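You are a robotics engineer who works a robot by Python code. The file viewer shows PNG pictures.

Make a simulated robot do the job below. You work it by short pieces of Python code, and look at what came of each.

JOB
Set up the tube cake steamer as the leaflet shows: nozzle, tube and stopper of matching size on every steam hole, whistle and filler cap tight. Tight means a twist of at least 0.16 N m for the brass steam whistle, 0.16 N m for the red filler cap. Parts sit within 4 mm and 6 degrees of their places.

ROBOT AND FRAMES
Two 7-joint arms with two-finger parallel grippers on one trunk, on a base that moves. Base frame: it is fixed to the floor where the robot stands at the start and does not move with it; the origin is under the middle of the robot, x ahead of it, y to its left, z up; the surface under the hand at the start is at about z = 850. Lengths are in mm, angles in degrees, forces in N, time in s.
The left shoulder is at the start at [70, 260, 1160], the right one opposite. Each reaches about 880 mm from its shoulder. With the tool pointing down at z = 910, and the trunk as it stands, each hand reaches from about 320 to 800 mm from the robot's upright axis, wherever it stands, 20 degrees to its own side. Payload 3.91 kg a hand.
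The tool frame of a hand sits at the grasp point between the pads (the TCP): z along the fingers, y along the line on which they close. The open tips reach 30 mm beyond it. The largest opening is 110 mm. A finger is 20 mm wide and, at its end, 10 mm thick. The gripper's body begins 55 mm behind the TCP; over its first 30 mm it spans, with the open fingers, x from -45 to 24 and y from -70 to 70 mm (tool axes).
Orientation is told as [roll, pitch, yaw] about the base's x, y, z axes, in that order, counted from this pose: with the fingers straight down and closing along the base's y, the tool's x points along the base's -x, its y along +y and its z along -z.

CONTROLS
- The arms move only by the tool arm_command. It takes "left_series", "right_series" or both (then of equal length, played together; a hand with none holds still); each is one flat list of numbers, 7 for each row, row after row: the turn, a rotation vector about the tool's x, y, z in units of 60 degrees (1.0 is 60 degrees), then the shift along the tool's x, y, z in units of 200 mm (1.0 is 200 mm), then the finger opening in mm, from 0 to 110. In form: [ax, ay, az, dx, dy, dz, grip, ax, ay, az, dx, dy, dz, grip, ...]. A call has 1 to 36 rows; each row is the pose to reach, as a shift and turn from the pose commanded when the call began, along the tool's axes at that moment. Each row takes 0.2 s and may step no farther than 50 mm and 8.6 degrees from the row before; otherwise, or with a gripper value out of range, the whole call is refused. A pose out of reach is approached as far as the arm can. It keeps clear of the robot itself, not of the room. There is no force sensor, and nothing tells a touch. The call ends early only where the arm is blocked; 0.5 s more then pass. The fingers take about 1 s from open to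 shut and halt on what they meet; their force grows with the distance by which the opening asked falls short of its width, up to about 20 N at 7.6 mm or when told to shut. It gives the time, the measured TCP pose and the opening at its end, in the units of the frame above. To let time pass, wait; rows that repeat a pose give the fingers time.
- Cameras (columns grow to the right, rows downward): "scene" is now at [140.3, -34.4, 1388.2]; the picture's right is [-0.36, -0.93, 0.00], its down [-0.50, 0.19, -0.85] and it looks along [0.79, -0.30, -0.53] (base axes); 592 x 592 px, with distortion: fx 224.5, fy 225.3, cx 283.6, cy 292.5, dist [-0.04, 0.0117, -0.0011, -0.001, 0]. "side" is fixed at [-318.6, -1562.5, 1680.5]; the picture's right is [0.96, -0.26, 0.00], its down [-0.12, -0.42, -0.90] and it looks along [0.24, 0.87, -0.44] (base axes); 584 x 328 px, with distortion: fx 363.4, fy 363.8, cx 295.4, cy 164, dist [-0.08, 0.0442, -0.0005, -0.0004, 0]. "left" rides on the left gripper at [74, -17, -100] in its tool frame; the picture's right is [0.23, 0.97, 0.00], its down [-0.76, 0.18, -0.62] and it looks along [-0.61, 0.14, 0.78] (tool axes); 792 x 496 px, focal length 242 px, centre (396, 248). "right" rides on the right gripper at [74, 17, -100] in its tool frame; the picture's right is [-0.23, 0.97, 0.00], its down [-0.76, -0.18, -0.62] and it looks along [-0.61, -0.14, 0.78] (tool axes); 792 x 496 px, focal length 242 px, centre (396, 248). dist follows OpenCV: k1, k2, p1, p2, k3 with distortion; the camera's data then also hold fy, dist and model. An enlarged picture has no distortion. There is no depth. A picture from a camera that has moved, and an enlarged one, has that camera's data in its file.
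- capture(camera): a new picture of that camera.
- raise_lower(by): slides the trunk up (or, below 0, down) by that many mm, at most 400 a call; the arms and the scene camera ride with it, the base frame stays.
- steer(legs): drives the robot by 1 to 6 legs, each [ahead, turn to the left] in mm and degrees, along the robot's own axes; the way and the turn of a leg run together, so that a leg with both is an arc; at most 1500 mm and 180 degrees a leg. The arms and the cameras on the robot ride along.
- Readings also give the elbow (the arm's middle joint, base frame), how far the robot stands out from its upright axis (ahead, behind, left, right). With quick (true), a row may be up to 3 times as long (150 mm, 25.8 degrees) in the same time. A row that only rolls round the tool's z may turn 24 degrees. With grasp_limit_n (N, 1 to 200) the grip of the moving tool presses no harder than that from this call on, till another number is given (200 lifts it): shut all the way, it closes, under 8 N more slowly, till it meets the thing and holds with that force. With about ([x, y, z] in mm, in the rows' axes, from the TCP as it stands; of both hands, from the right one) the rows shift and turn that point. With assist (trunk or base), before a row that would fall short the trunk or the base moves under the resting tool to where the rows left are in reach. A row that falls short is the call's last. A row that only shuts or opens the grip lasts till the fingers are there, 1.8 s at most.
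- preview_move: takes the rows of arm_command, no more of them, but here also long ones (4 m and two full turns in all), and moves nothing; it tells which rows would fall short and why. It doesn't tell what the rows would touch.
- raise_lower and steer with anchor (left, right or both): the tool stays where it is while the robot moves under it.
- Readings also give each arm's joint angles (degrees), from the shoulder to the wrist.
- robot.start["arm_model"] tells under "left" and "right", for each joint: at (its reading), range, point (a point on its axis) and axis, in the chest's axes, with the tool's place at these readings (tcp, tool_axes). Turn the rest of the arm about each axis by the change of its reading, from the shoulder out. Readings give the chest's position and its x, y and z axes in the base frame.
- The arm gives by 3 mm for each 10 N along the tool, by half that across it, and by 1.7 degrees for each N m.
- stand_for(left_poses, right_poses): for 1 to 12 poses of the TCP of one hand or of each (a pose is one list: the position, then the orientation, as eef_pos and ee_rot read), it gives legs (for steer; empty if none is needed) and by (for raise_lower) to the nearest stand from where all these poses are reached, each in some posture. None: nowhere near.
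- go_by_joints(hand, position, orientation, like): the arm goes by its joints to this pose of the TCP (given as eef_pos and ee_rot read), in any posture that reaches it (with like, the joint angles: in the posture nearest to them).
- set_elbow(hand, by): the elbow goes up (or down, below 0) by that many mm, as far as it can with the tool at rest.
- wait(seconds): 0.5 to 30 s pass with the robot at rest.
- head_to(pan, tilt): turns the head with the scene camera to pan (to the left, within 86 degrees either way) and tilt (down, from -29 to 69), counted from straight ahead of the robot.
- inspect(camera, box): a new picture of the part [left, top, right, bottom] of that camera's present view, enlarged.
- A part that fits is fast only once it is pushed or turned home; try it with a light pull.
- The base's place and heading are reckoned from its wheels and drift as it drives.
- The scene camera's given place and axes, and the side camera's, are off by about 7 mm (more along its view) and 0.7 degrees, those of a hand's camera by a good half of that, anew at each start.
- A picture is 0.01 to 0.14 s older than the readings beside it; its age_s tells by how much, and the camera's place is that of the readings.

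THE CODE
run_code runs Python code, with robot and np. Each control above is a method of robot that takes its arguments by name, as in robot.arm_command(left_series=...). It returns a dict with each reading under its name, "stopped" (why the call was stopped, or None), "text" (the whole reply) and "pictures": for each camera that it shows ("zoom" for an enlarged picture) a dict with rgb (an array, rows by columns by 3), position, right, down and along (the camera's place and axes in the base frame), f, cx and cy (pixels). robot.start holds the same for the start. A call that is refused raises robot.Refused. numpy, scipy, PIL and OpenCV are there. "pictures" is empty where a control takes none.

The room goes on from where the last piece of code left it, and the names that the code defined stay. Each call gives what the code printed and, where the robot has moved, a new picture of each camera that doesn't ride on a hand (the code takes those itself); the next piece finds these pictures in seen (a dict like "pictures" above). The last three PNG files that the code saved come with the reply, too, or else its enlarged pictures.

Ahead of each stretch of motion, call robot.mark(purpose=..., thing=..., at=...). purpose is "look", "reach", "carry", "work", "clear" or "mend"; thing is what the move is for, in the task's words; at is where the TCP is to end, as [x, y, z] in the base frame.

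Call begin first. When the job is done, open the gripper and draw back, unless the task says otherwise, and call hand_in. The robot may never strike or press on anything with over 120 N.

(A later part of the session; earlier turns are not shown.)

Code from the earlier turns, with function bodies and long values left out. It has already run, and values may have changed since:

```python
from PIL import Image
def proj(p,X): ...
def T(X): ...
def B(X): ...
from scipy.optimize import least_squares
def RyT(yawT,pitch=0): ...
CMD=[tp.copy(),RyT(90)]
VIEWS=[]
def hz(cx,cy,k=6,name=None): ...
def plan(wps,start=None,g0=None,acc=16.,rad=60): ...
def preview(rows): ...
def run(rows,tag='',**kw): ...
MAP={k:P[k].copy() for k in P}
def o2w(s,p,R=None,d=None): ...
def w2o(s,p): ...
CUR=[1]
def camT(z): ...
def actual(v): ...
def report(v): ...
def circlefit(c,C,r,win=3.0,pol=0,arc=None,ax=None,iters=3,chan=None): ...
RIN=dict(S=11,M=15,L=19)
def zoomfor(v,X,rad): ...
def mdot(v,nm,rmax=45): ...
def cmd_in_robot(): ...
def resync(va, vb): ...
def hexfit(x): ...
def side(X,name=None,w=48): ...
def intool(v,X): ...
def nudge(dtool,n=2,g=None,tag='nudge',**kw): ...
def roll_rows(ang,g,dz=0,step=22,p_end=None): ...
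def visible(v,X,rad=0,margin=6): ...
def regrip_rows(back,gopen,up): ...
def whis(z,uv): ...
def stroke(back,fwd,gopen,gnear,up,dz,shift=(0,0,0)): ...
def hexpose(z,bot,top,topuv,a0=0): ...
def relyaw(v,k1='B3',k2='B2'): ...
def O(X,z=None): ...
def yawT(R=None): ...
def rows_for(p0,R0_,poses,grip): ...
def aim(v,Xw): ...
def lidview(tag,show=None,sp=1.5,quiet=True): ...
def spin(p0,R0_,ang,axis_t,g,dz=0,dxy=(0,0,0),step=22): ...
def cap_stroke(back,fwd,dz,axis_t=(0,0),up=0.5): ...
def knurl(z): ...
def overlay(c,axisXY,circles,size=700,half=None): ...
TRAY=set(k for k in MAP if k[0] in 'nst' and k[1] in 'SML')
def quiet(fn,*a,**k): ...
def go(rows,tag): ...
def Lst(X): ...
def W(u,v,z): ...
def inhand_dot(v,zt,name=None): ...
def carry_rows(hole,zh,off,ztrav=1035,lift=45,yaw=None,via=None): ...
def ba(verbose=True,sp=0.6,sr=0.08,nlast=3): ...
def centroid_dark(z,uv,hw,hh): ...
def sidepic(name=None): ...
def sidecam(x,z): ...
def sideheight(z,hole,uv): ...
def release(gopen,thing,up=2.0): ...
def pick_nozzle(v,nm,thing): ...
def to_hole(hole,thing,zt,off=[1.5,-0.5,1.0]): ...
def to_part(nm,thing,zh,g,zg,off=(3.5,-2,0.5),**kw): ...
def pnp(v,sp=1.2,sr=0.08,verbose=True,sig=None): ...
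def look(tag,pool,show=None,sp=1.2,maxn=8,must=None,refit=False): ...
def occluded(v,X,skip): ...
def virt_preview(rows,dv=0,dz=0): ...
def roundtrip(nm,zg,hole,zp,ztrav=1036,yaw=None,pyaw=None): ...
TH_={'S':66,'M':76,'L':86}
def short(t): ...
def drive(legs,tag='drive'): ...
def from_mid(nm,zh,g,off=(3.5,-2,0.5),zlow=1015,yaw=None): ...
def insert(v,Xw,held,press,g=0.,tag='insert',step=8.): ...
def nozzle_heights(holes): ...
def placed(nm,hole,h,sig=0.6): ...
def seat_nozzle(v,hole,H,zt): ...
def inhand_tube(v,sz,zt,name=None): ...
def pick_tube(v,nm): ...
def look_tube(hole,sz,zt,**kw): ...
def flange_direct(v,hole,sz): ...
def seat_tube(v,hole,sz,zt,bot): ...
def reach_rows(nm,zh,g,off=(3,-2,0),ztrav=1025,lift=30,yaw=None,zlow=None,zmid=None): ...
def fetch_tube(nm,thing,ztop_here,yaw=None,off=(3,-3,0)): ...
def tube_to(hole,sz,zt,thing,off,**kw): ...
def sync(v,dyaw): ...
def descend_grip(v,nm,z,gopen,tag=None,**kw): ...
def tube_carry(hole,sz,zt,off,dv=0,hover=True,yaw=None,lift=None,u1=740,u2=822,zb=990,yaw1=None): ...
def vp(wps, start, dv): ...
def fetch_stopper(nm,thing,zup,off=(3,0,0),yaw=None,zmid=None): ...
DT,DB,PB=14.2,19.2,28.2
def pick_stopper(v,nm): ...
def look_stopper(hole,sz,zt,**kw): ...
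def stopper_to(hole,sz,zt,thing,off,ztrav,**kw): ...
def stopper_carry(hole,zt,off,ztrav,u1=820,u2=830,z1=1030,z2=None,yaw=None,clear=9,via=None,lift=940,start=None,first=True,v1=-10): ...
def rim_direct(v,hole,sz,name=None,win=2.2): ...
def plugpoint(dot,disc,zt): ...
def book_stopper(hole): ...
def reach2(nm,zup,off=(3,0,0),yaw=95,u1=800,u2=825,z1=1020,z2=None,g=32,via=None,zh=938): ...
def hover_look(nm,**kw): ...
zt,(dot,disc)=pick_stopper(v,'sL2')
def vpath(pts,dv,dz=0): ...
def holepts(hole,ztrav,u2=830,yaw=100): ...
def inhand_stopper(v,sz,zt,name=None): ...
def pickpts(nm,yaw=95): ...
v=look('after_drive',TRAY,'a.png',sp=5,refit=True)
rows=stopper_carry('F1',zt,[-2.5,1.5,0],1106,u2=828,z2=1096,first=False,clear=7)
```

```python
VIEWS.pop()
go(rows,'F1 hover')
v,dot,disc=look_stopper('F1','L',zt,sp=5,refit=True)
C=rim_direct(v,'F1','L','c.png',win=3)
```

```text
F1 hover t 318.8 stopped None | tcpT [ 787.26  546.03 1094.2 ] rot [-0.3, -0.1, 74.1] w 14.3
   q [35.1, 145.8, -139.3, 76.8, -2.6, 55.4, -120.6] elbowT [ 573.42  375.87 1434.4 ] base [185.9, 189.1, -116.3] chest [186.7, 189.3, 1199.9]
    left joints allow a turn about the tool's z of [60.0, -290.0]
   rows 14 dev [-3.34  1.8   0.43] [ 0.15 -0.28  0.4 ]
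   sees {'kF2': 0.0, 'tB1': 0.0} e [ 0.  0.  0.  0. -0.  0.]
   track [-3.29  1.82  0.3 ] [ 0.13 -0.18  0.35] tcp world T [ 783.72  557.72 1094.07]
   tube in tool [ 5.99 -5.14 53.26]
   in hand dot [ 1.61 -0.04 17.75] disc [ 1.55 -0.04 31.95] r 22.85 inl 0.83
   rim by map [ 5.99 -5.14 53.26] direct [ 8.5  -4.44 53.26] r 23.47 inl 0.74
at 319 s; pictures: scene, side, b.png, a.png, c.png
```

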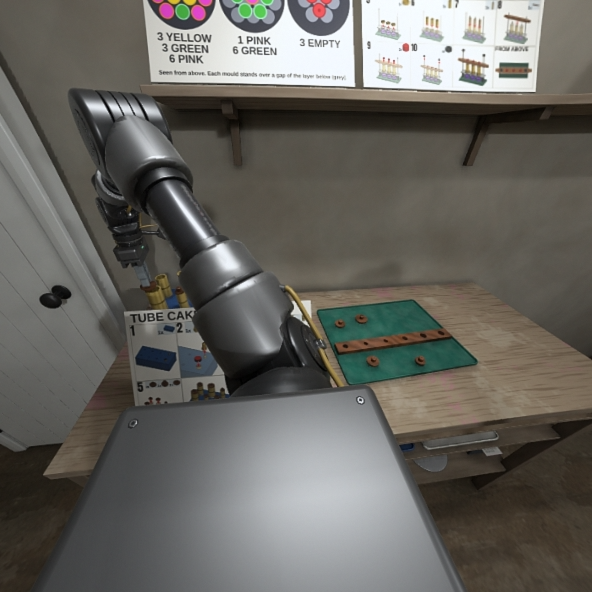

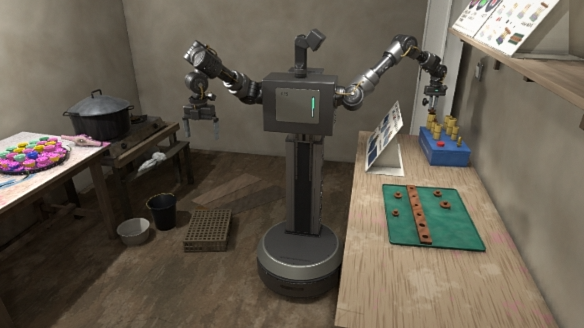

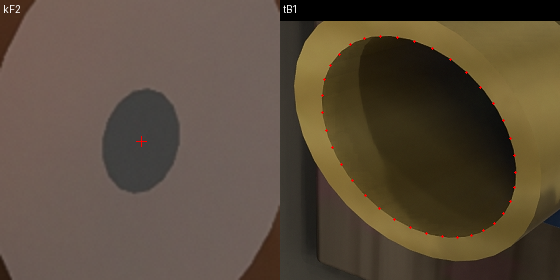

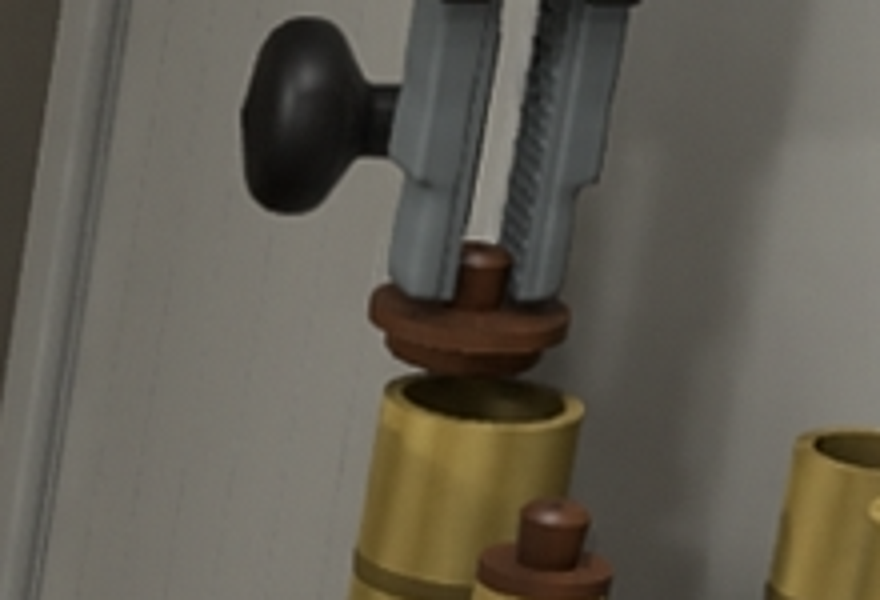

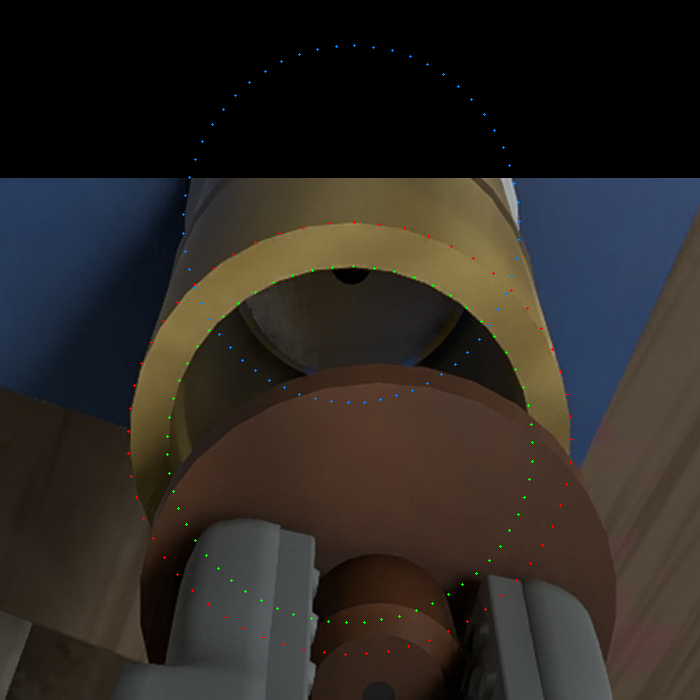

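```python
def centre(v,C,dot,disc,zt,hole,sz,gap=2.5,k=1.0):
    held=plugpoint(dot,disc,zt); p,R=o2w(v['stand'],*actual(v)); d=w2o(CUR[0],p+R@C)-w2o(CUR[0],p+R@held)
    h=max(0,-d[2]-(PB-DB)-gap); print('   shift',T(d),'down',round(h,1))
    fr=((0.6,0.25),(1,0.7),(1,1)) if np.linalg.norm(d[:2])>5 else ((0.8,0.5),(1,1))
    run([(CMD[0]+np.r_[k*a*d[:2],-h*b],CMD[1],0.) for a,b in fr],'centre')
    v,dot,disc=look_stopper(hole,sz,zt); v['skip']=True
    C=rim_direct(v,hole,sz,'c.png',win=3.2); print('   residual',None if C is None else C-plugpoint(dot,disc,zt))
    return v,C,dot,disc
v,C,dot,disc=centre(v,C,dot,disc,zt,'F1','L',gap=3)
```

```text
shift [  5.63  -6.03 -16.31] down 4.3
centre t 319.8 stopped None | tcpT [ 793.41  541.71 1090.2 ] rot [-0.4, -0.1, 74.1] w 14.3
   q [35.2, 145.0, -138.8, 76.4, -2.8, 55.3, -119.9] elbowT [ 576.68  374.47 1430.8 ] base [185.9, 189.1, -116.3] chest [186.4, 189.6, 1199.9]
    left joints allow a turn about the tool's z of [60.0, -300.0]
   rows 3 dev [-2.82  3.51  0.74] [ 0.17 -0.38  0.4 ]
   sees {'kF2': 0.2, 'tB1': 0.2} e [-0.88 -1.15  0.52 -0.01 -0.   -0.01]
   track [-2.95  2.99  1.06] [ 0.18 -0.23  0.38] tcp world T [ 789.75  552.93 1090.53]
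   tube in tool [ 0.16 -0.09 49.71]
   in hand dot [ 1.61 -0.03 17.75] disc [ 1.54 -0.08 31.95] r 22.92 inl 0.80
   rim by map [ 0.16 -0.09 49.71] direct [-2.44  1.82 49.71] r 22.01 inl 0.54
   residual [-3.96  1.91 12.76]
at 320 s; pictures: scene, side, b.png, a.png, c.png
```

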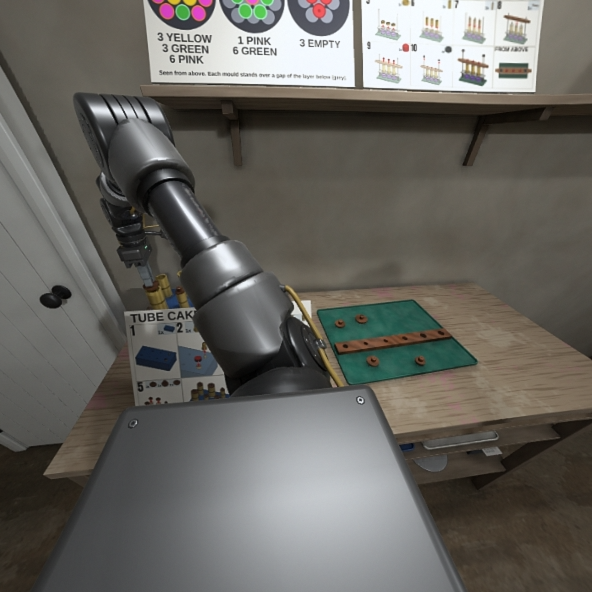

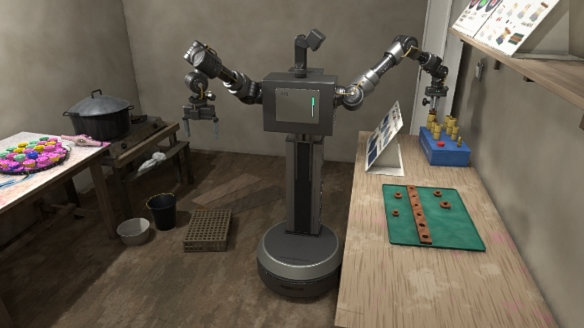

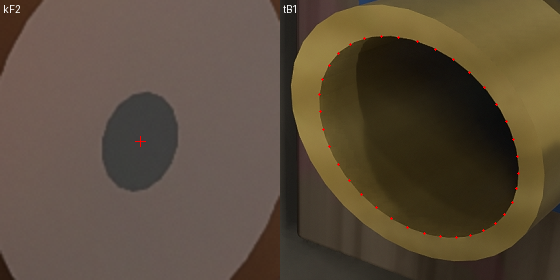

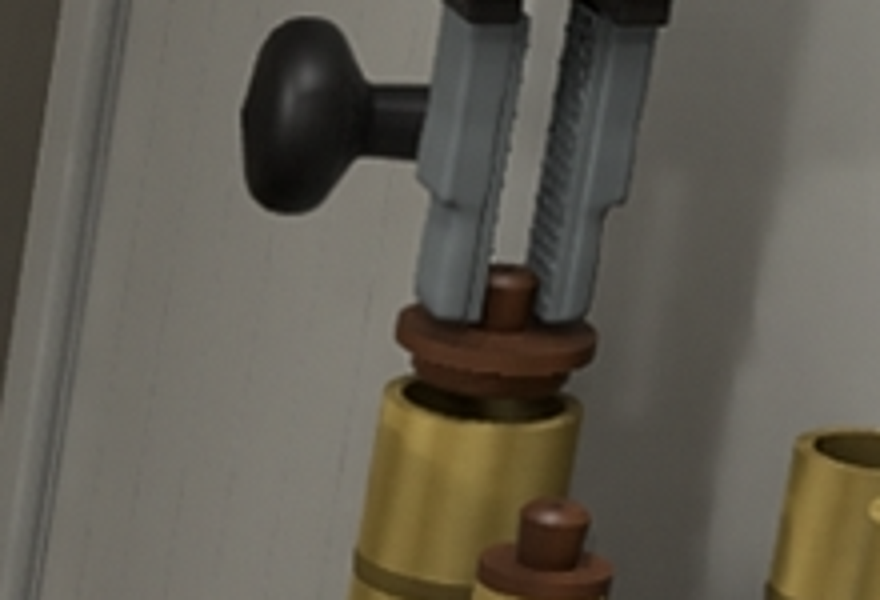

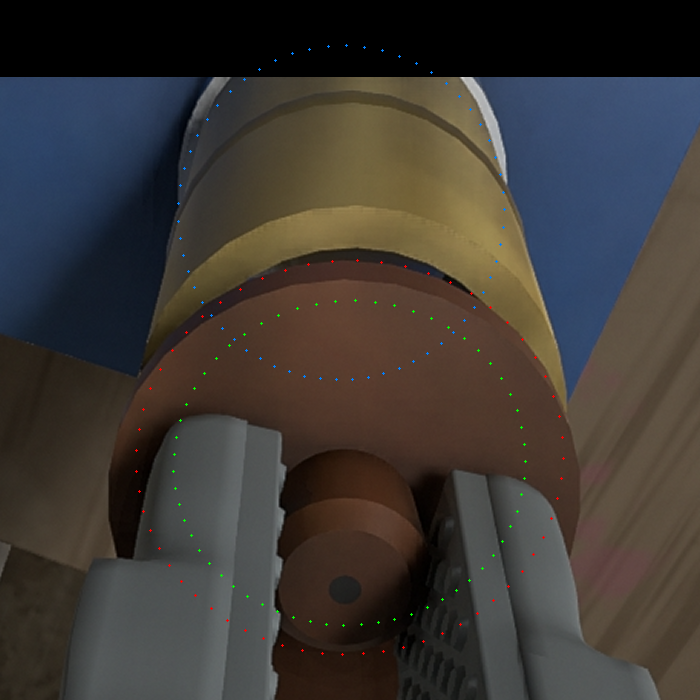

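```python
def rim_direct(v,hole,sz,name=None,win=2.2,X=None):
    X=intool(v,MAP['t'+hole]) if X is None else X; c=camT(v['hz']); r=RIN[sz]+4; out=None
    f=circlefit(c,X,r-0.1,win,-1,arc=[(-70,45)])
    if f is None or f[2]<0.5: print('   rim not fitted',f and f[:3]); C=X
    else:
        C=np.r_[least_squares(lambda x:np.linalg.norm(f[3]-x,axis=1)-(r-0.08),f[0][:2]).x,X[2]]
        print('   rim predicted',X,'direct',C,'r %.2f inl %.2f'%f[1:3]); out=C
    if name: Image.fromarray(overlay(c,C,[(r,C[2]),(r-4,C[2]),(r+2,C[2]+TH_[sz])])).save(name)
    return out
X=intool(v,MAP['tF1'])+[2.51,0.7,0]
C=rim_direct(v,'F1','L','c.png',win=1.3,X=X); print(C-plugpoint(dot,disc,zt))
```

```text
rim predicted [ 2.67  0.61 49.71] direct [ 2.77  0.77 49.71] r 23.33 inl 0.69
[ 1.25  0.86 12.76]
at 320 s; pictures: c.png
```

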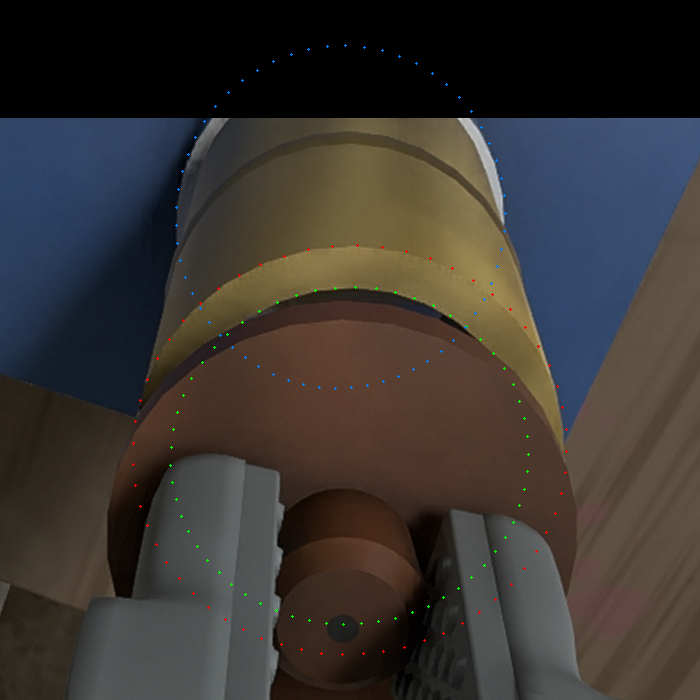

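```python
def seat_stopper(v,C,dot,disc,zt,hole,sz,press=1.3):
    held=plugpoint(dot,disc,zt); p,R=o2w(v['stand'],*actual(v)); d=w2o(CUR[0],p+R@C)-w2o(CUR[0],p+R@held); h=-d[2]+press; print('   shift',T(d))
    z0=actual(v)[0][2]
    run([(CMD[0]+np.r_[d[:2],-h*b],CMD[1],0.) for b in (0.12,0.4,0.75,1)],'insert')
    v,dot2,disc2=look_stopper(hole,sz,zt); v['skip']=True
    print('   went down %.1f of %.1f; dot moved in hand'%(z0-actual(v)[0][2],-d[2]),dot2-dot)
    return v
v=seat_stopper(v,C,dot,disc,zt,'F1','L')
```

```text
shift [ -0.57  -1.34 -12.76]
insert t 320.9 stopped None | tcpT [ 793.36  540.24 1076.8 ] rot [-0.4, -0.1, 74.1] w 14.3
   q [36.2, 144.4, -139.2, 77.2, -2.8, 53.5, -119.8] elbowT [ 581.33  376.1  1425.3 ] base [185.9, 189.1, -116.3] chest [186.2, 189.4, 1198.9]
    left joints allow a turn about the tool's z of [60.0, -300.0]
   rows 4 dev [-2.31  3.37  1.4 ] [ 0.17 -0.38  0.4 ]
   sees {'kF2': 0.2, 'tB1': 0.5} e [ 0.64 -0.9  -1.02  0.    0.01 -0.02]
   track [-2.79  3.29  2.19] [ 0.18 -0.22  0.41] tcp world T [ 789.34  551.88 1077.58]
   tube in tool [-0.81 -0.75 36.77]
   in hand dot [ 1.59 -0.05 17.75] disc [ 1.55 -0.04 31.95] r 22.78 inl 0.83
   went down 12.9 of 12.8; dot moved in hand [-0.02 -0.02  0.  ]
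at 321 s; pictures: scene, side, b.png, a.png, c.png
```

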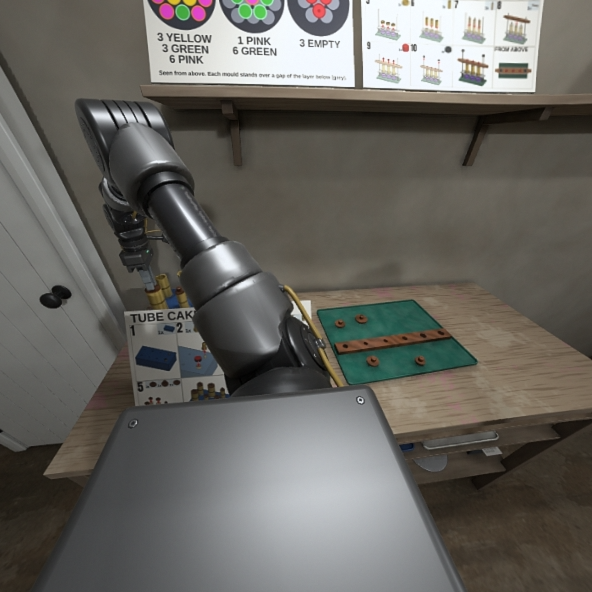

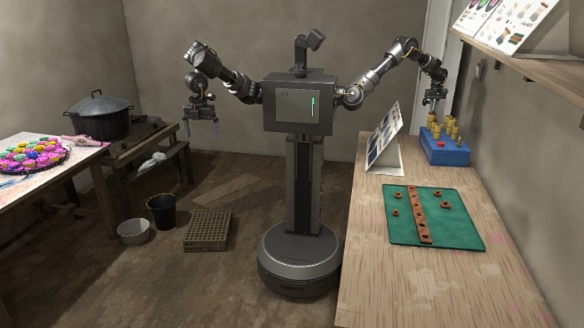

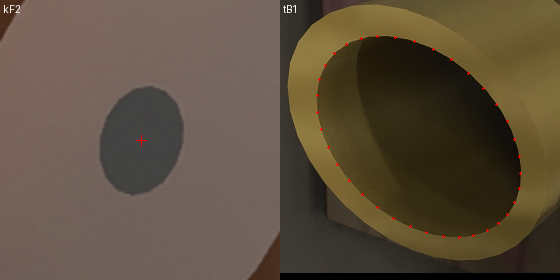

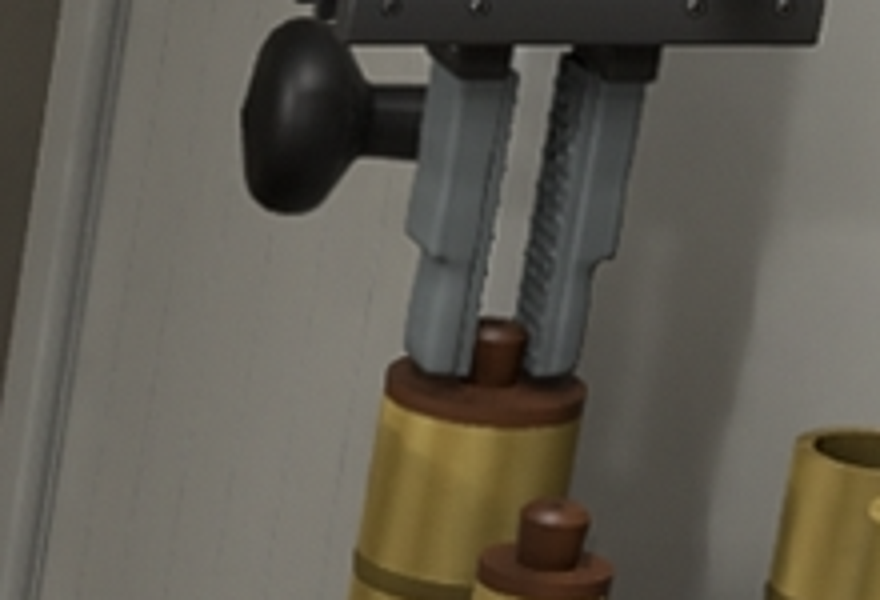

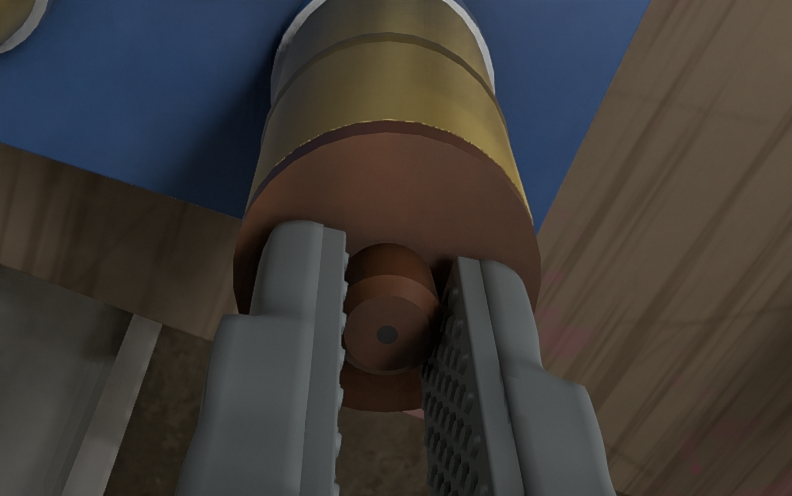

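```python
MAP['tF1']=MAP['tF1'].copy(); book_stopper('F1')
release(30,'large stopper',up=1.5)
robot.mark(purpose='reach',thing='medium stopper',at=Lst(O(MAP['sM2'],902)))
rows=reach2('sM2',1101,off=(2,1,0),u1=800,u2=828,z1=1020,z2=1080); print(len(rows),preview(rows)[:200])
print(np.array([T(o2w(CUR[0],r[0])) for r in rows]).round(0))
```

```text
open t 321.6 stopped None | tcpT [ 792.06  540.38 1076.8 ] rot [-0.3, -0.1, 74.1] w 30.4
   q [36.1, 144.5, -139.2, 77.1, -2.8, 53.7, -119.8] elbowT [ 580.38  373.52 1426.2 ] base [185.9, 189.1, -116.3] chest [186.5, 189.4, 1198.9]
    left joints allow a turn about the tool's z of [60.0, -300.0]
   rows 1 dev [-3.6   3.51 -0.1 ] [ 0.15 -0.28  0.4 ]
22 every row is in reach
[[ 792.  549. 1085.]
 [ 794.  537. 1100.]
 [ 799.  500. 1097.]
 [ 806.  455. 1093.]
 [ 812.  411. 1089.]
 [ 819.  366. 1085.]
 [ 823.  322. 1080.]
 [ 823.  277. 1073.]
 [ 821.  233. 1065.]
 [ 817.  189. 1056.]
 [ 813.  145. 1048.]
 [ 809.  101. 1039.]
 [ 799.   58. 1029.]
 [ 780.   19. 1020.]
 [ 751.  -15. 1012.]
 [ 716.  -41. 1004.]
 [ 678.  -64.  996.]
 [ 640.  -87.  989.]
 [ 604. -109.  982.]
 [ 585. -120.  967.]
 [ 583. -122.  946.]
 [ 583. -122.  938.]]
at 322 s; pictures: scene, side
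```

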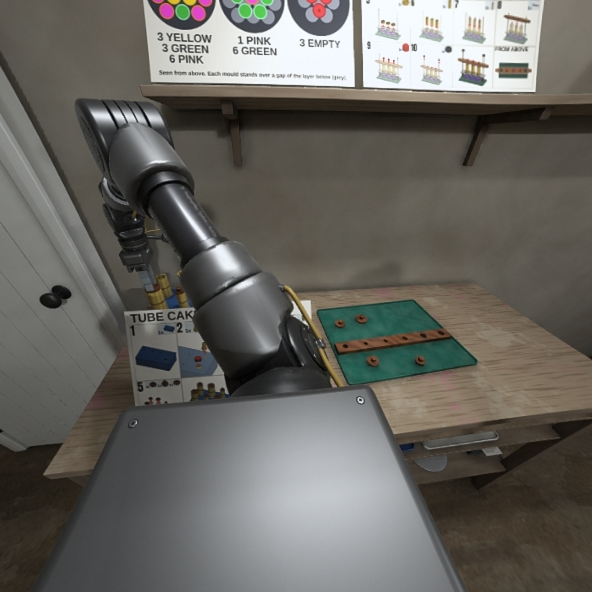

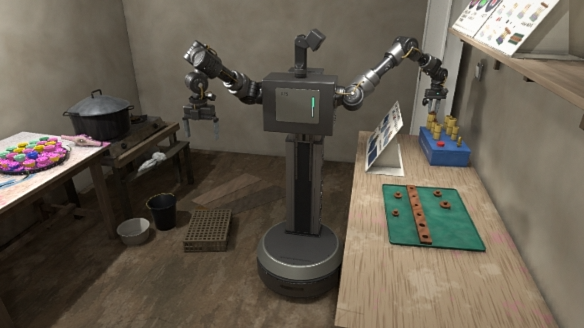

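```python
go(rows,'sM2 hover'); v=hover_look('sM2',sp=5,refit=True); sidepic('a.png')
```

```text
sM2 hover t 326.7 stopped None | tcpT [ 581.19 -128.04  937.2 ] rot [-0.4, -0.1, 69.0] w 31.6
   q [-34.4, 131.0, -4.3, 121.0, -36.3, 8.4, -37.5] elbowT [ 632.     17.87 1385.4 ] base [185.9, 189.1, -116.3] chest [186.6, 189.1, 1199.4]
    left joints allow a turn about the tool's z of [130.0, -210.0]
   rows 22 dev [ 2.13  3.28 -0.8 ] [ 0.14 -0.39  0.3 ]
   sees {'sM2': 0.2, 'sM1': 0.1} e [ 0.15 -0.16  0.69 -0.01 -0.02 -0.05]
   track [0.36 4.39 0.05] [ 0.09 -0.37  0.25] tcp world T [ 581.96 -116.88  938.05]
   target in tool [ 4.24 -1.96 53.9 ]
at 327 s; pictures: scene, side, b.png, a.png
```

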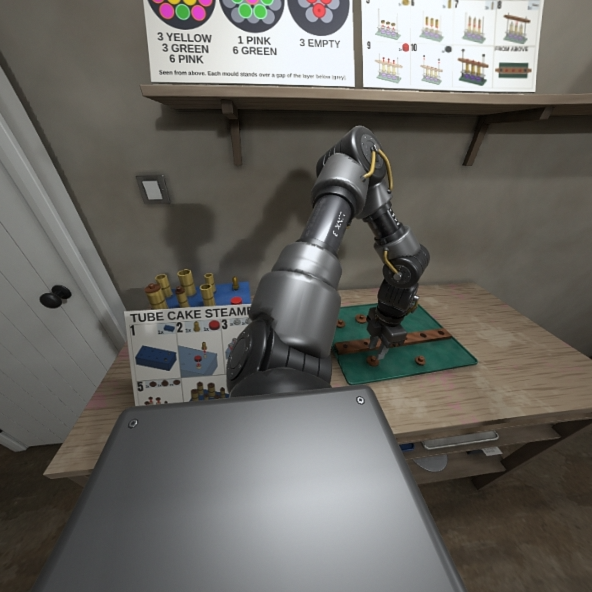

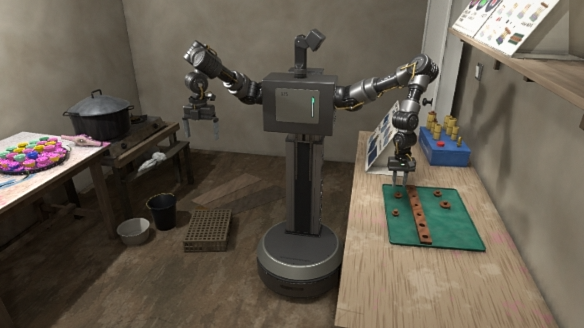

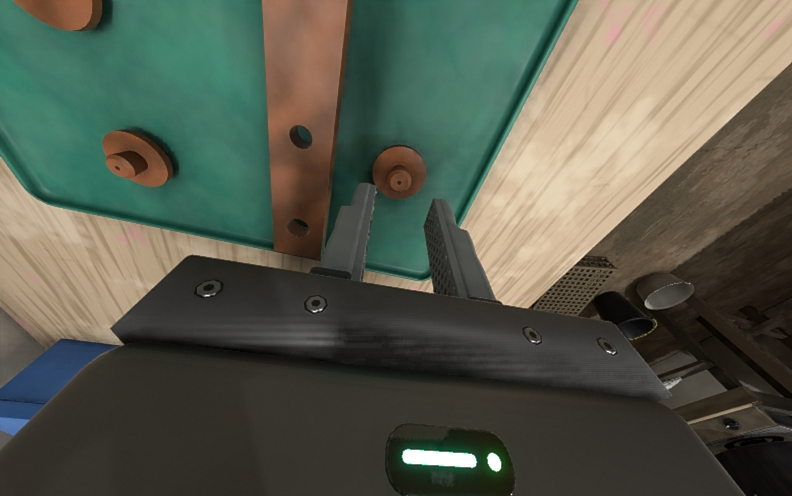

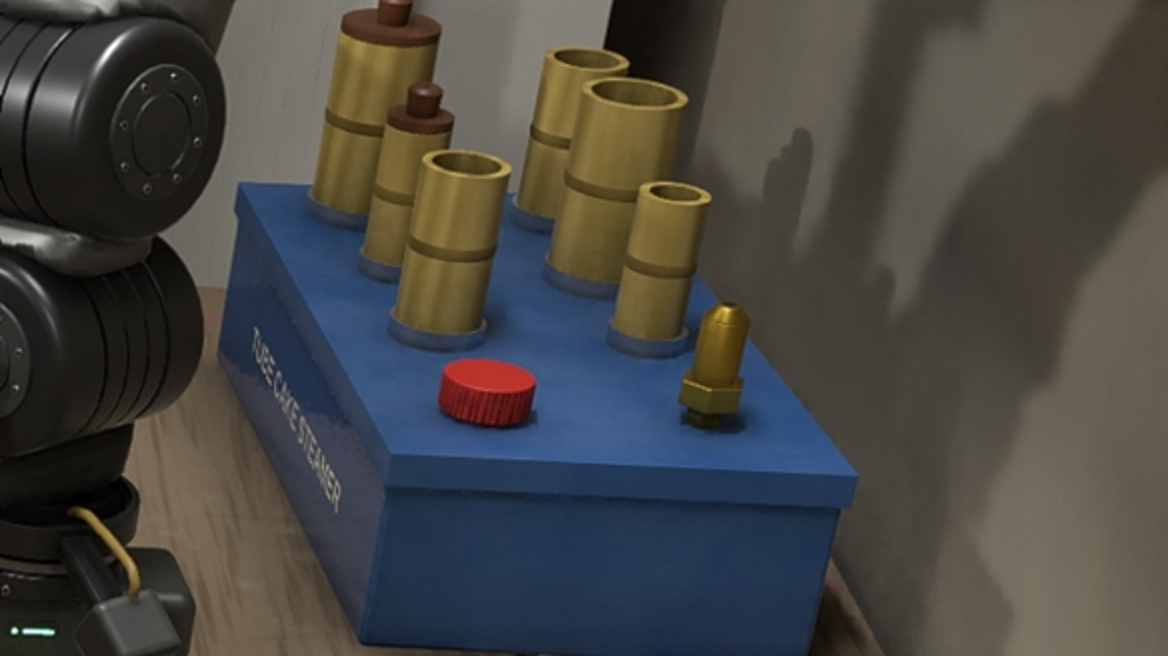

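```python
zt,(dot,disc)=pick_stopper(v,'sM2'); print(zt)
rows=stopper_carry('B1',zt,[-3,2.5,0],1101,u1=800,u2=828,z1=1020,z2=1088,v1=0,clear=7); print(len(rows),preview(rows)[:200])
print(np.array([T(o2w(CUR[0],r[0])) for r in rows]).round(0))
```

```text
sM2 grip t 328.9 stopped None | tcpT [ 581.63 -130.51  898.1 ] rot [-0.5, -0.2, 69.0] w 14.5
   q [-42.6, 129.8, -1.6, 118.1, -33.8, 5.0, -38.2] elbowT [ 634.27   -3.87 1356.8 ] base [185.9, 189.1, -116.3] chest [186.5, 188.9, 1199.4]
    left joints allow a turn about the tool's z of [140.0, -210.0]
   rows 6 dev [-0.12  4.78 -4.15] [ 0.24 -0.48  0.3 ]
   sees {'sM1': 0.1} e [ 0.48  0.23  0.39 -0.   -0.01  0.  ]
   track [-0.15  3.67 -3.64] [ 0.15 -0.41  0.3 ] tcp world T [ 584.17 -121.54  898.61]
   in hand dot [-0.46 -0.09 14.45] disc [-0.56 -0.11 28.65] r 19.12 inl 0.91
14.4490241268702
23 every row is in reach
[[ 584. -125.  910.]
 [ 586. -124.  932.]
 [ 612. -109.  950.]
 [ 649.  -88.  964.]
 [ 685.  -67.  977.]
 [ 721.  -45.  991.]
 [ 753.  -17. 1005.]
 [ 779.   16. 1018.]
 [ 797.   54. 1030.]
 [ 808.   96. 1041.]
 [ 813.  139. 1051.]
 [ 817.  182. 1061.]
 [ 821.  225. 1070.]
 [ 825.  268. 1079.]
 [ 831.  312. 1086.]
 [ 840.  355. 1091.]
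 [ 849.  398. 1093.]
 [ 859.  441. 1095.]
 [ 869.  484. 1097.]
 [ 879.  524. 1099.]
 [ 885.  551. 1100.]
 [ 886.  558. 1088.]
 [ 886.  558. 1080.]]
at 329 s; pictures: scene, side, a.png
```

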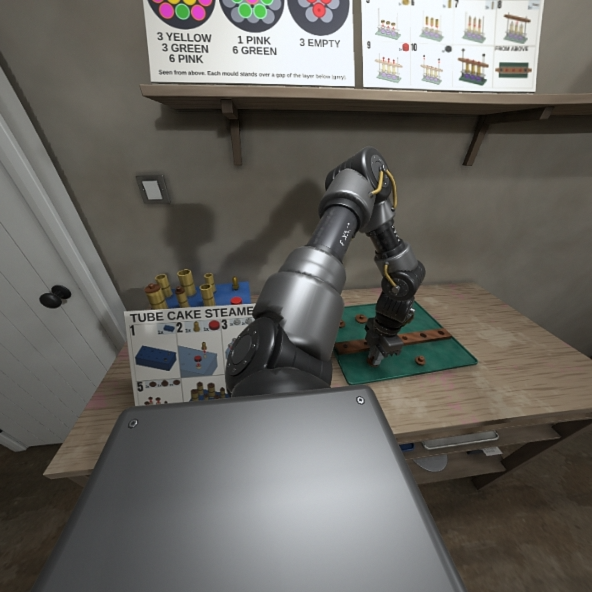

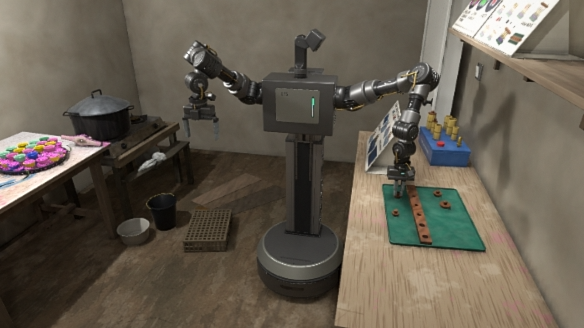

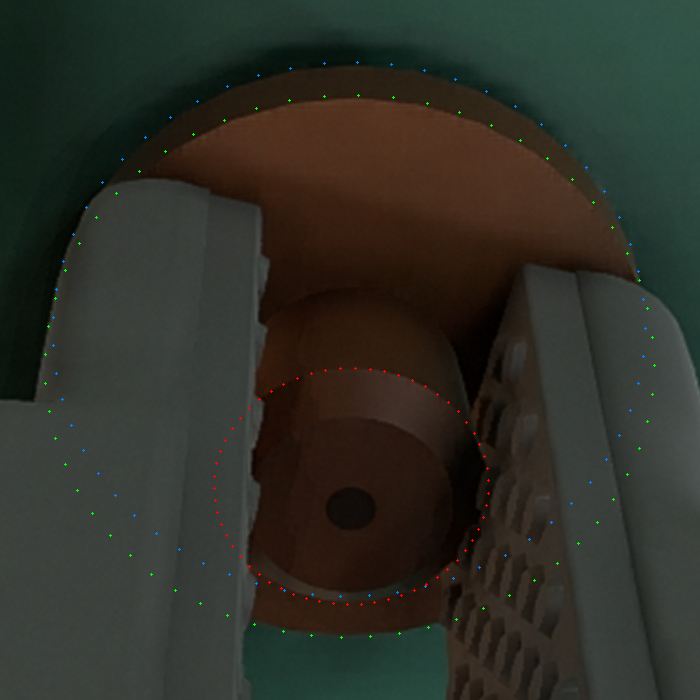

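```python
robot.mark(purpose='carry',thing='medium stopper',at=Lst(O(MAP['tB1'],MAP['tB1'][2]+DB+zt)))
rows=stopper_carry('B1',zt,[-3,2.5,0],1101,u1=800,u2=828,z1=1020,z2=1088,v1=0,clear=9)
go(rows,'B1 hover')
v,dot,disc=look_stopper('B1','M',zt)
C=rim_direct(v,'B1','M','c.png',win=2.5)
```

```text
B1 hover t 334.0 stopped None | tcpT [ 888.25  548.21 1080.6 ] rot [-0.2, -0.2, 73.9] w 14.5
   q [49.1, 131.8, -140.8, 43.5, -18.7, 71.5, -128.7] elbowT [ 639.58  379.01 1339.9 ] base [185.9, 189.1, -116.3] chest [186.5, 189.1, 1199.0]
    left joints allow a turn about the tool's z of [60.0, -330.0]
   rows 23 dev [-1.35  2.4  -1.78] [ 0.23 -0.16  0.2 ]
   sees {'tB2': 0.5, 'kF1': 16.4, 'kF2': 0.3} e [ 0.93 -1.33  1.24 -0.02  0.02 -0.06]
   track [-2.56  3.2   0.65] [ 0.23 -0.01  0.05] tcp world T [ 883.82  561.65 1083.03]
   tube in tool [ 0.81  0.6  52.3 ]
Traceback (most recent call last):
  File "code144", line 5, in <module>
    v,dot,disc=look_stopper('B1','M',zt)
               ~~~~~~~~~~~~^^^^^^^^^^^^^
  File "code126", line 12, in look_stopper
    dot,disc=inhand_stopper(v,sz,zt); side(MAP['t'+hole]+B([0,0,5]),'a.png'); Image.fromarray(v['hz']['rgb']).save('c.png'); return v,dot,disc
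             ~~~~~~~~~~~~~~^^^^^^^^^
  File "code135", line 3, in inhand_stopper
    dot,_=inhand_dot(v,zt); R_=RIN[sz]+4; ct=camT(v['cam'])
          ~~~~~~~~~~^^^^^^
  File "code74", line 12, in inhand_dot
    return onaxis(camT(z),b[1],2,zt), b[1]
                          ~^^^
TypeError: 'NoneType' object is not subscriptable
at 334 s; pictures: scene, side, b.png
```

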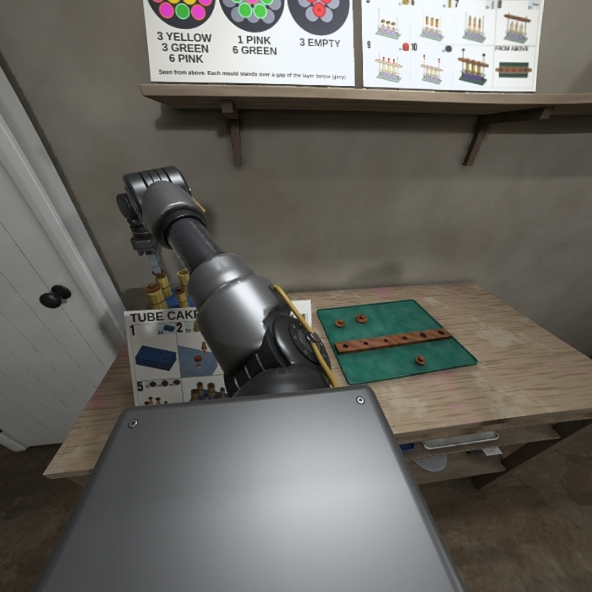

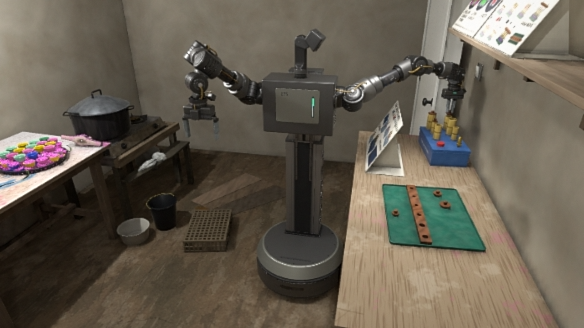

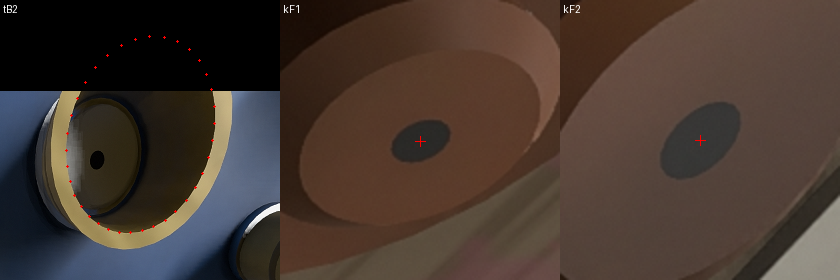

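```python
v=VIEWS[-1]; ct=camT(v['cam']); z=hz(*proj(ct,[8,0,zt+DT]),4); v['hz']=z; c=camT(z)
Image.fromarray(z['rgb']).save('b.png'); side(MAP['tB1']+B([0,0,5]),'a.png')
Image.fromarray(overlay(c,[-0.46,-0.09],[(8,zt+2),(19,zt+DT),(19,zt+DB)])).save('c.png')
```

```text
at 334 s; pictures: b.png, a.png, c.png
```

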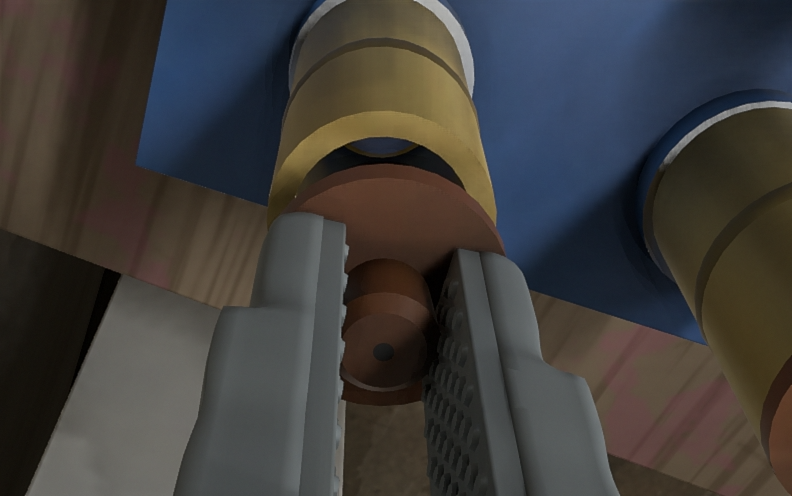

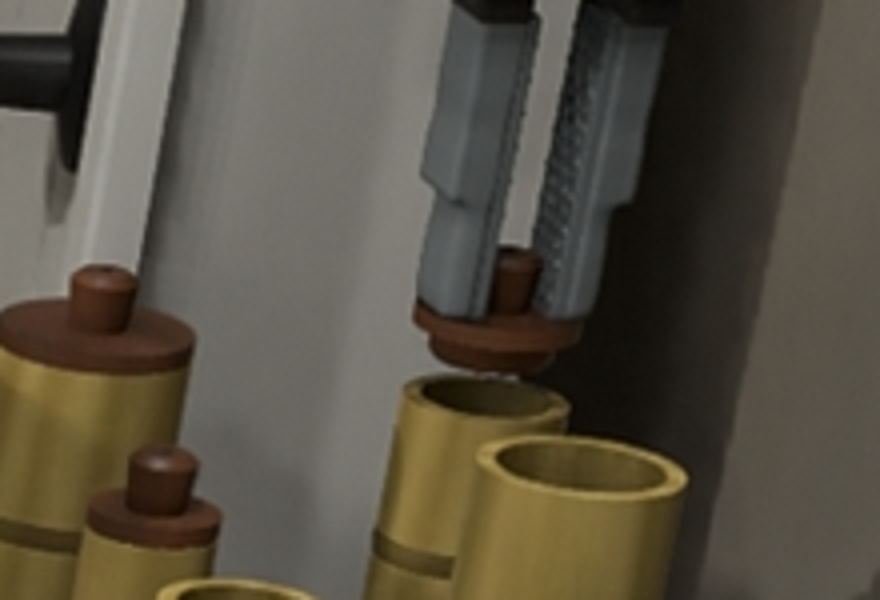

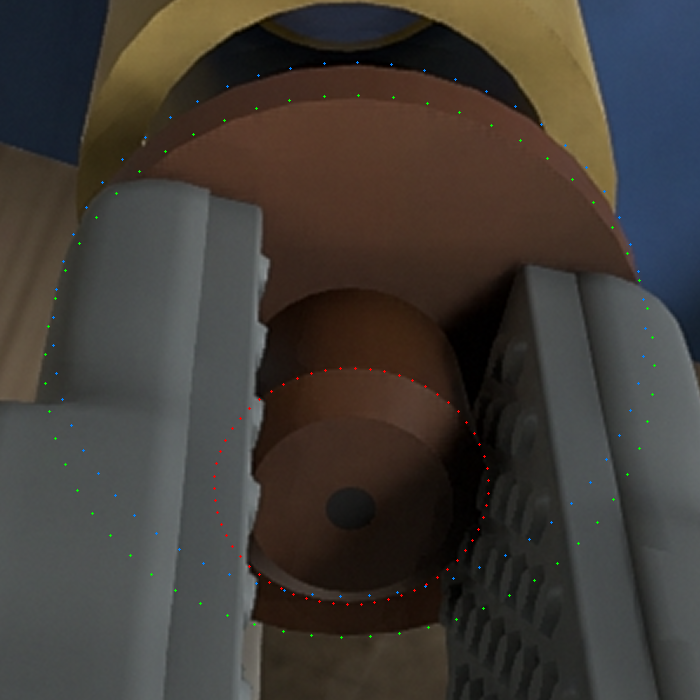

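```python
LASTDOT=[np.array([-0.46,-0.09,zt])]
def inhand_stopper(v,sz,zt,name=None):
    try: dot,_=inhand_dot(v,zt); LASTDOT[0]=dot
    except TypeError: dot=np.r_[LASTDOT[0][:2],zt]; print('   (dot not found; earlier value)')
    R_=RIN[sz]+4; ct=camT(v['cam'])
    z=hz(*proj(ct,[8,0,zt+DT]),4); c=camT(z); v['hz']=z
    f=circlefit(c,[dot[0],dot[1],zt+DT],R_-0.15,0.7,-1,arc=[(-65,40)]); disc=None
    if f is not None and f[2]>0.5: disc=np.r_[least_squares(lambda x:np.linalg.norm(f[3]-x,axis=1)-(R_-0.12),f[0][:2]).x,zt+DT]
    print('   in hand dot',dot,'disc',disc,f and 'r %.2f inl %.2f'%f[1:3])
    if name: Image.fromarray(overlay(c,dot,[(8,zt+2),(R_,zt+DT),(R_,zt+DB)])).save(name)
    return dot,disc
dot,disc=inhand_stopper(v,'M',zt)
C=rim_direct(v,'B1','M','c.png',win=2.5); print(C-plugpoint(dot,disc,zt))
def centre(v,C,dot,disc,zt,hole,sz,gap=2.5,k=1.0):
    held=plugpoint(dot,disc,zt); p,R=o2w(v['stand'],*actual(v)); Cw=p+R@C; d=w2o(CUR[0],Cw)-w2o(CUR[0],p+R@held)
    h=max(0,-d[2]-(PB-DB)-gap); print('   shift',T(d),'down',round(h,1))
    fr=((0.6,0.25),(1,0.7),(1,1)) if np.linalg.norm(d[:2])>5 else ((0.8,0.5),(1,1))
    run([(CMD[0]+np.r_[k*a*d[:2],-h*b],CMD[1],0.) for a,b in fr],'centre')
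    v,dot,disc=look_stopper(hole,sz,zt); v['skip']=True
    C=rim_direct(v,hole,sz,'c.png',win=1.5,X=intool(v,Cw)); print('   residual',None if C is None else C-plugpoint(dot,disc,zt))
    return v,C,dot,disc
```

```text
in hand dot [-0.83  0.46 14.45] disc [-0.59 -0.16 28.65] r 19.56 inl 0.66
   rim predicted [ 0.81  0.6  52.3 ] direct [ 0.58 -0.31 52.3 ] r 19.53 inl 0.74
[ 1.1   0.03 18.65]
at 334 s; pictures: c.png
```

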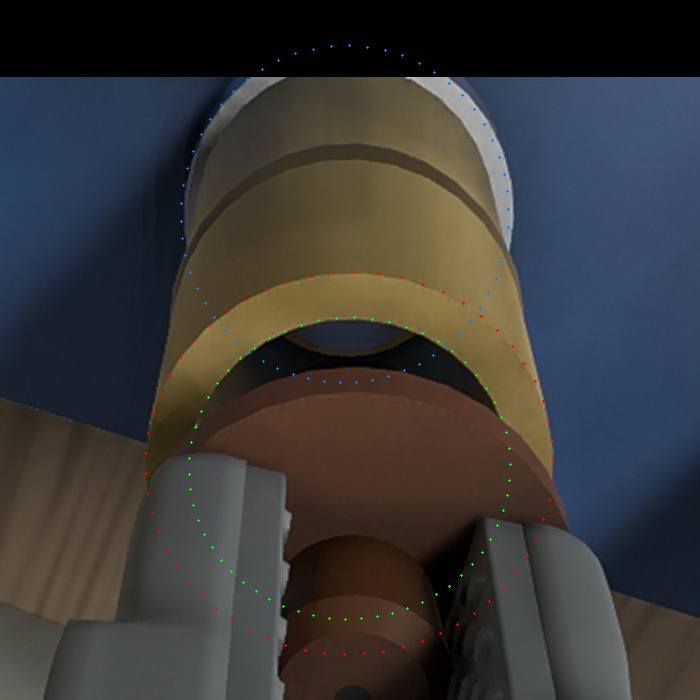

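```python
dot=np.array([-0.46,-0.09,zt])
v,C,dot,disc=centre(v,C,dot,disc,zt,'B1','M',gap=2.5)
```

```text
shift [  0.34  -1.1  -18.65] down 7.2
centre t 334.8 stopped None | tcpT [ 887.36  548.66 1076.  ] rot [-0.2, -0.2, 74.0] w 14.5
   q [49.5, 131.5, -140.9, 43.7, -18.7, 70.8, -128.5] elbowT [ 639.39  377.8  1336.3 ] base [185.9, 189.1, -116.3] chest [186.9, 188.9, 1199.0]
    left joints allow a turn about the tool's z of [60.0, -330.0]
   rows 2 dev [-2.58  3.94  0.77] [ 0.23 -0.16  0.3 ]
   sees {'tB2': 0.7, 'kF1': 17.1, 'kF2': 0.7} e [ 0.11 -0.06  1.88 -0.02  0.04 -0.09]
   track [-1.57  2.99  1.75] [ 0.17 -0.06  0.11] tcp world T [ 885.17  560.36 1076.98]
   tube in tool [-0.78  1.72 46.25]
   (dot not found; earlier value)
   in hand dot [-0.83  0.46 14.45] disc [-0.55  0.   28.65] r 18.56 inl 0.69
   rim predicted [-1.02  0.81 46.25] direct [-1.08  0.72 46.25] r 18.90 inl 0.64
   residual [-0.62  0.86 12.6 ]
at 335 s; pictures: scene, side, b.png, a.png, c.png
```

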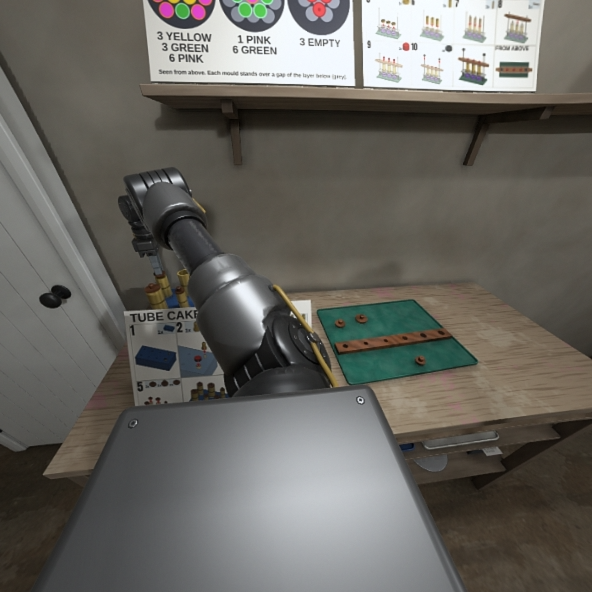

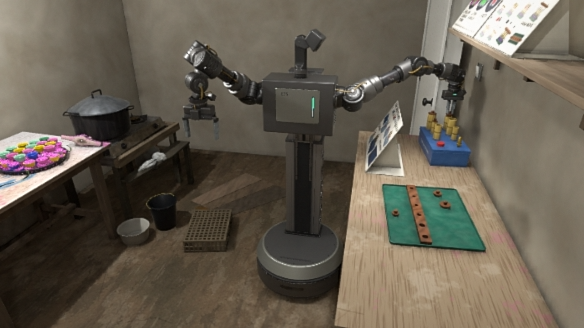

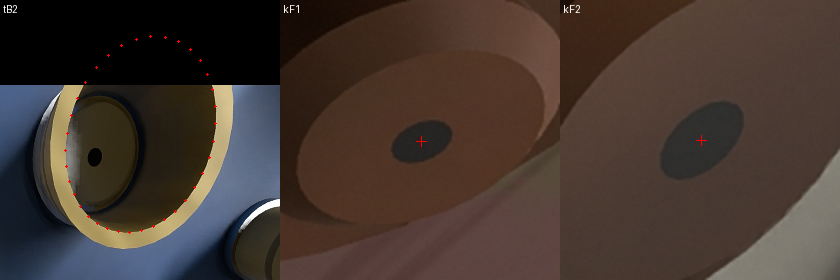

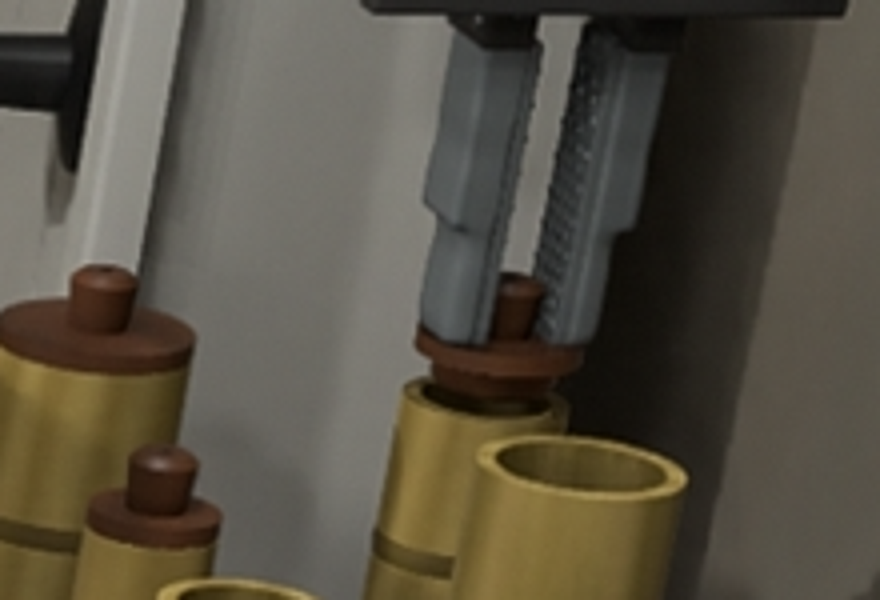

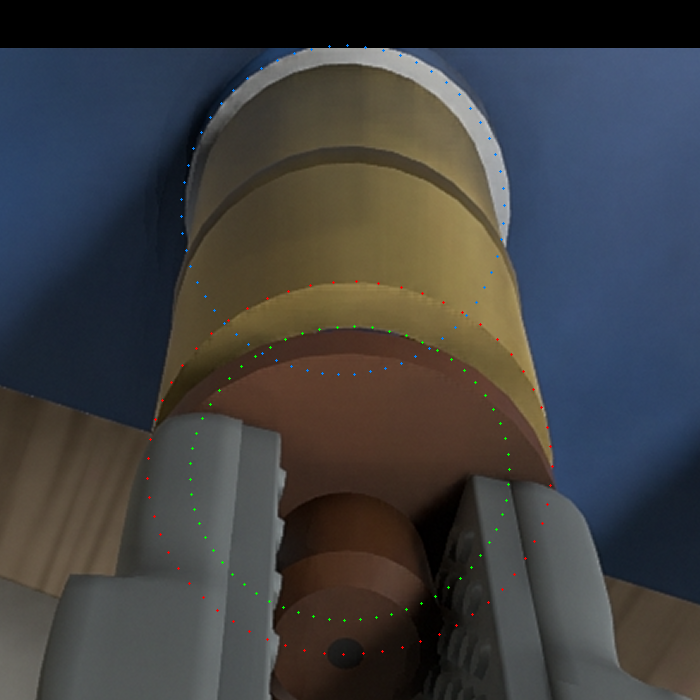

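```python
dot=np.array([-0.46,-0.09,zt]); disc=np.array([-0.56,-0.1,zt+DT])
v=seat_stopper(v,C,dot,disc,zt,'B1','M',press=1.2)
```

```text
shift [ -0.89   0.37 -12.6 ]
insert t 336.0 stopped None | tcpT [ 887.1   550.09 1064.2 ] rot [-0.2, -0.2, 74.0] w 14.5
   q [50.9, 131.1, -141.7, 43.9, -18.6, 69.6, -128.5] elbowT [ 641.81  379.45 1327.6 ] base [185.9, 189.1, -116.3] chest [186.2, 189.1, 1199.1]
    left joints allow a turn about the tool's z of [50.0, -330.0]
   rows 4 dev [-1.96  5.    2.77] [ 0.23 -0.16  0.3 ]
   sees {'kF1': 5.7, 'kF2': 1.4} e [ 3.15 -0.67  1.89 -0.06  0.07 -0.06]
   track [1.07 4.35 6.14] [ 0.18 -0.06  0.19] tcp world T [ 886.9   562.11 1067.56]
   tube in tool [ 0.6   3.72 36.82]
   (dot not found; earlier value)
   in hand dot [-0.83  0.46 14.45] disc [-0.56 -0.13 28.65] r 19.44 inl 0.74
   went down 9.4 of 12.6; dot moved in hand [-0.37  0.55  0.  ]
at 336 s; pictures: scene, side, b.png, a.png, c.png
```

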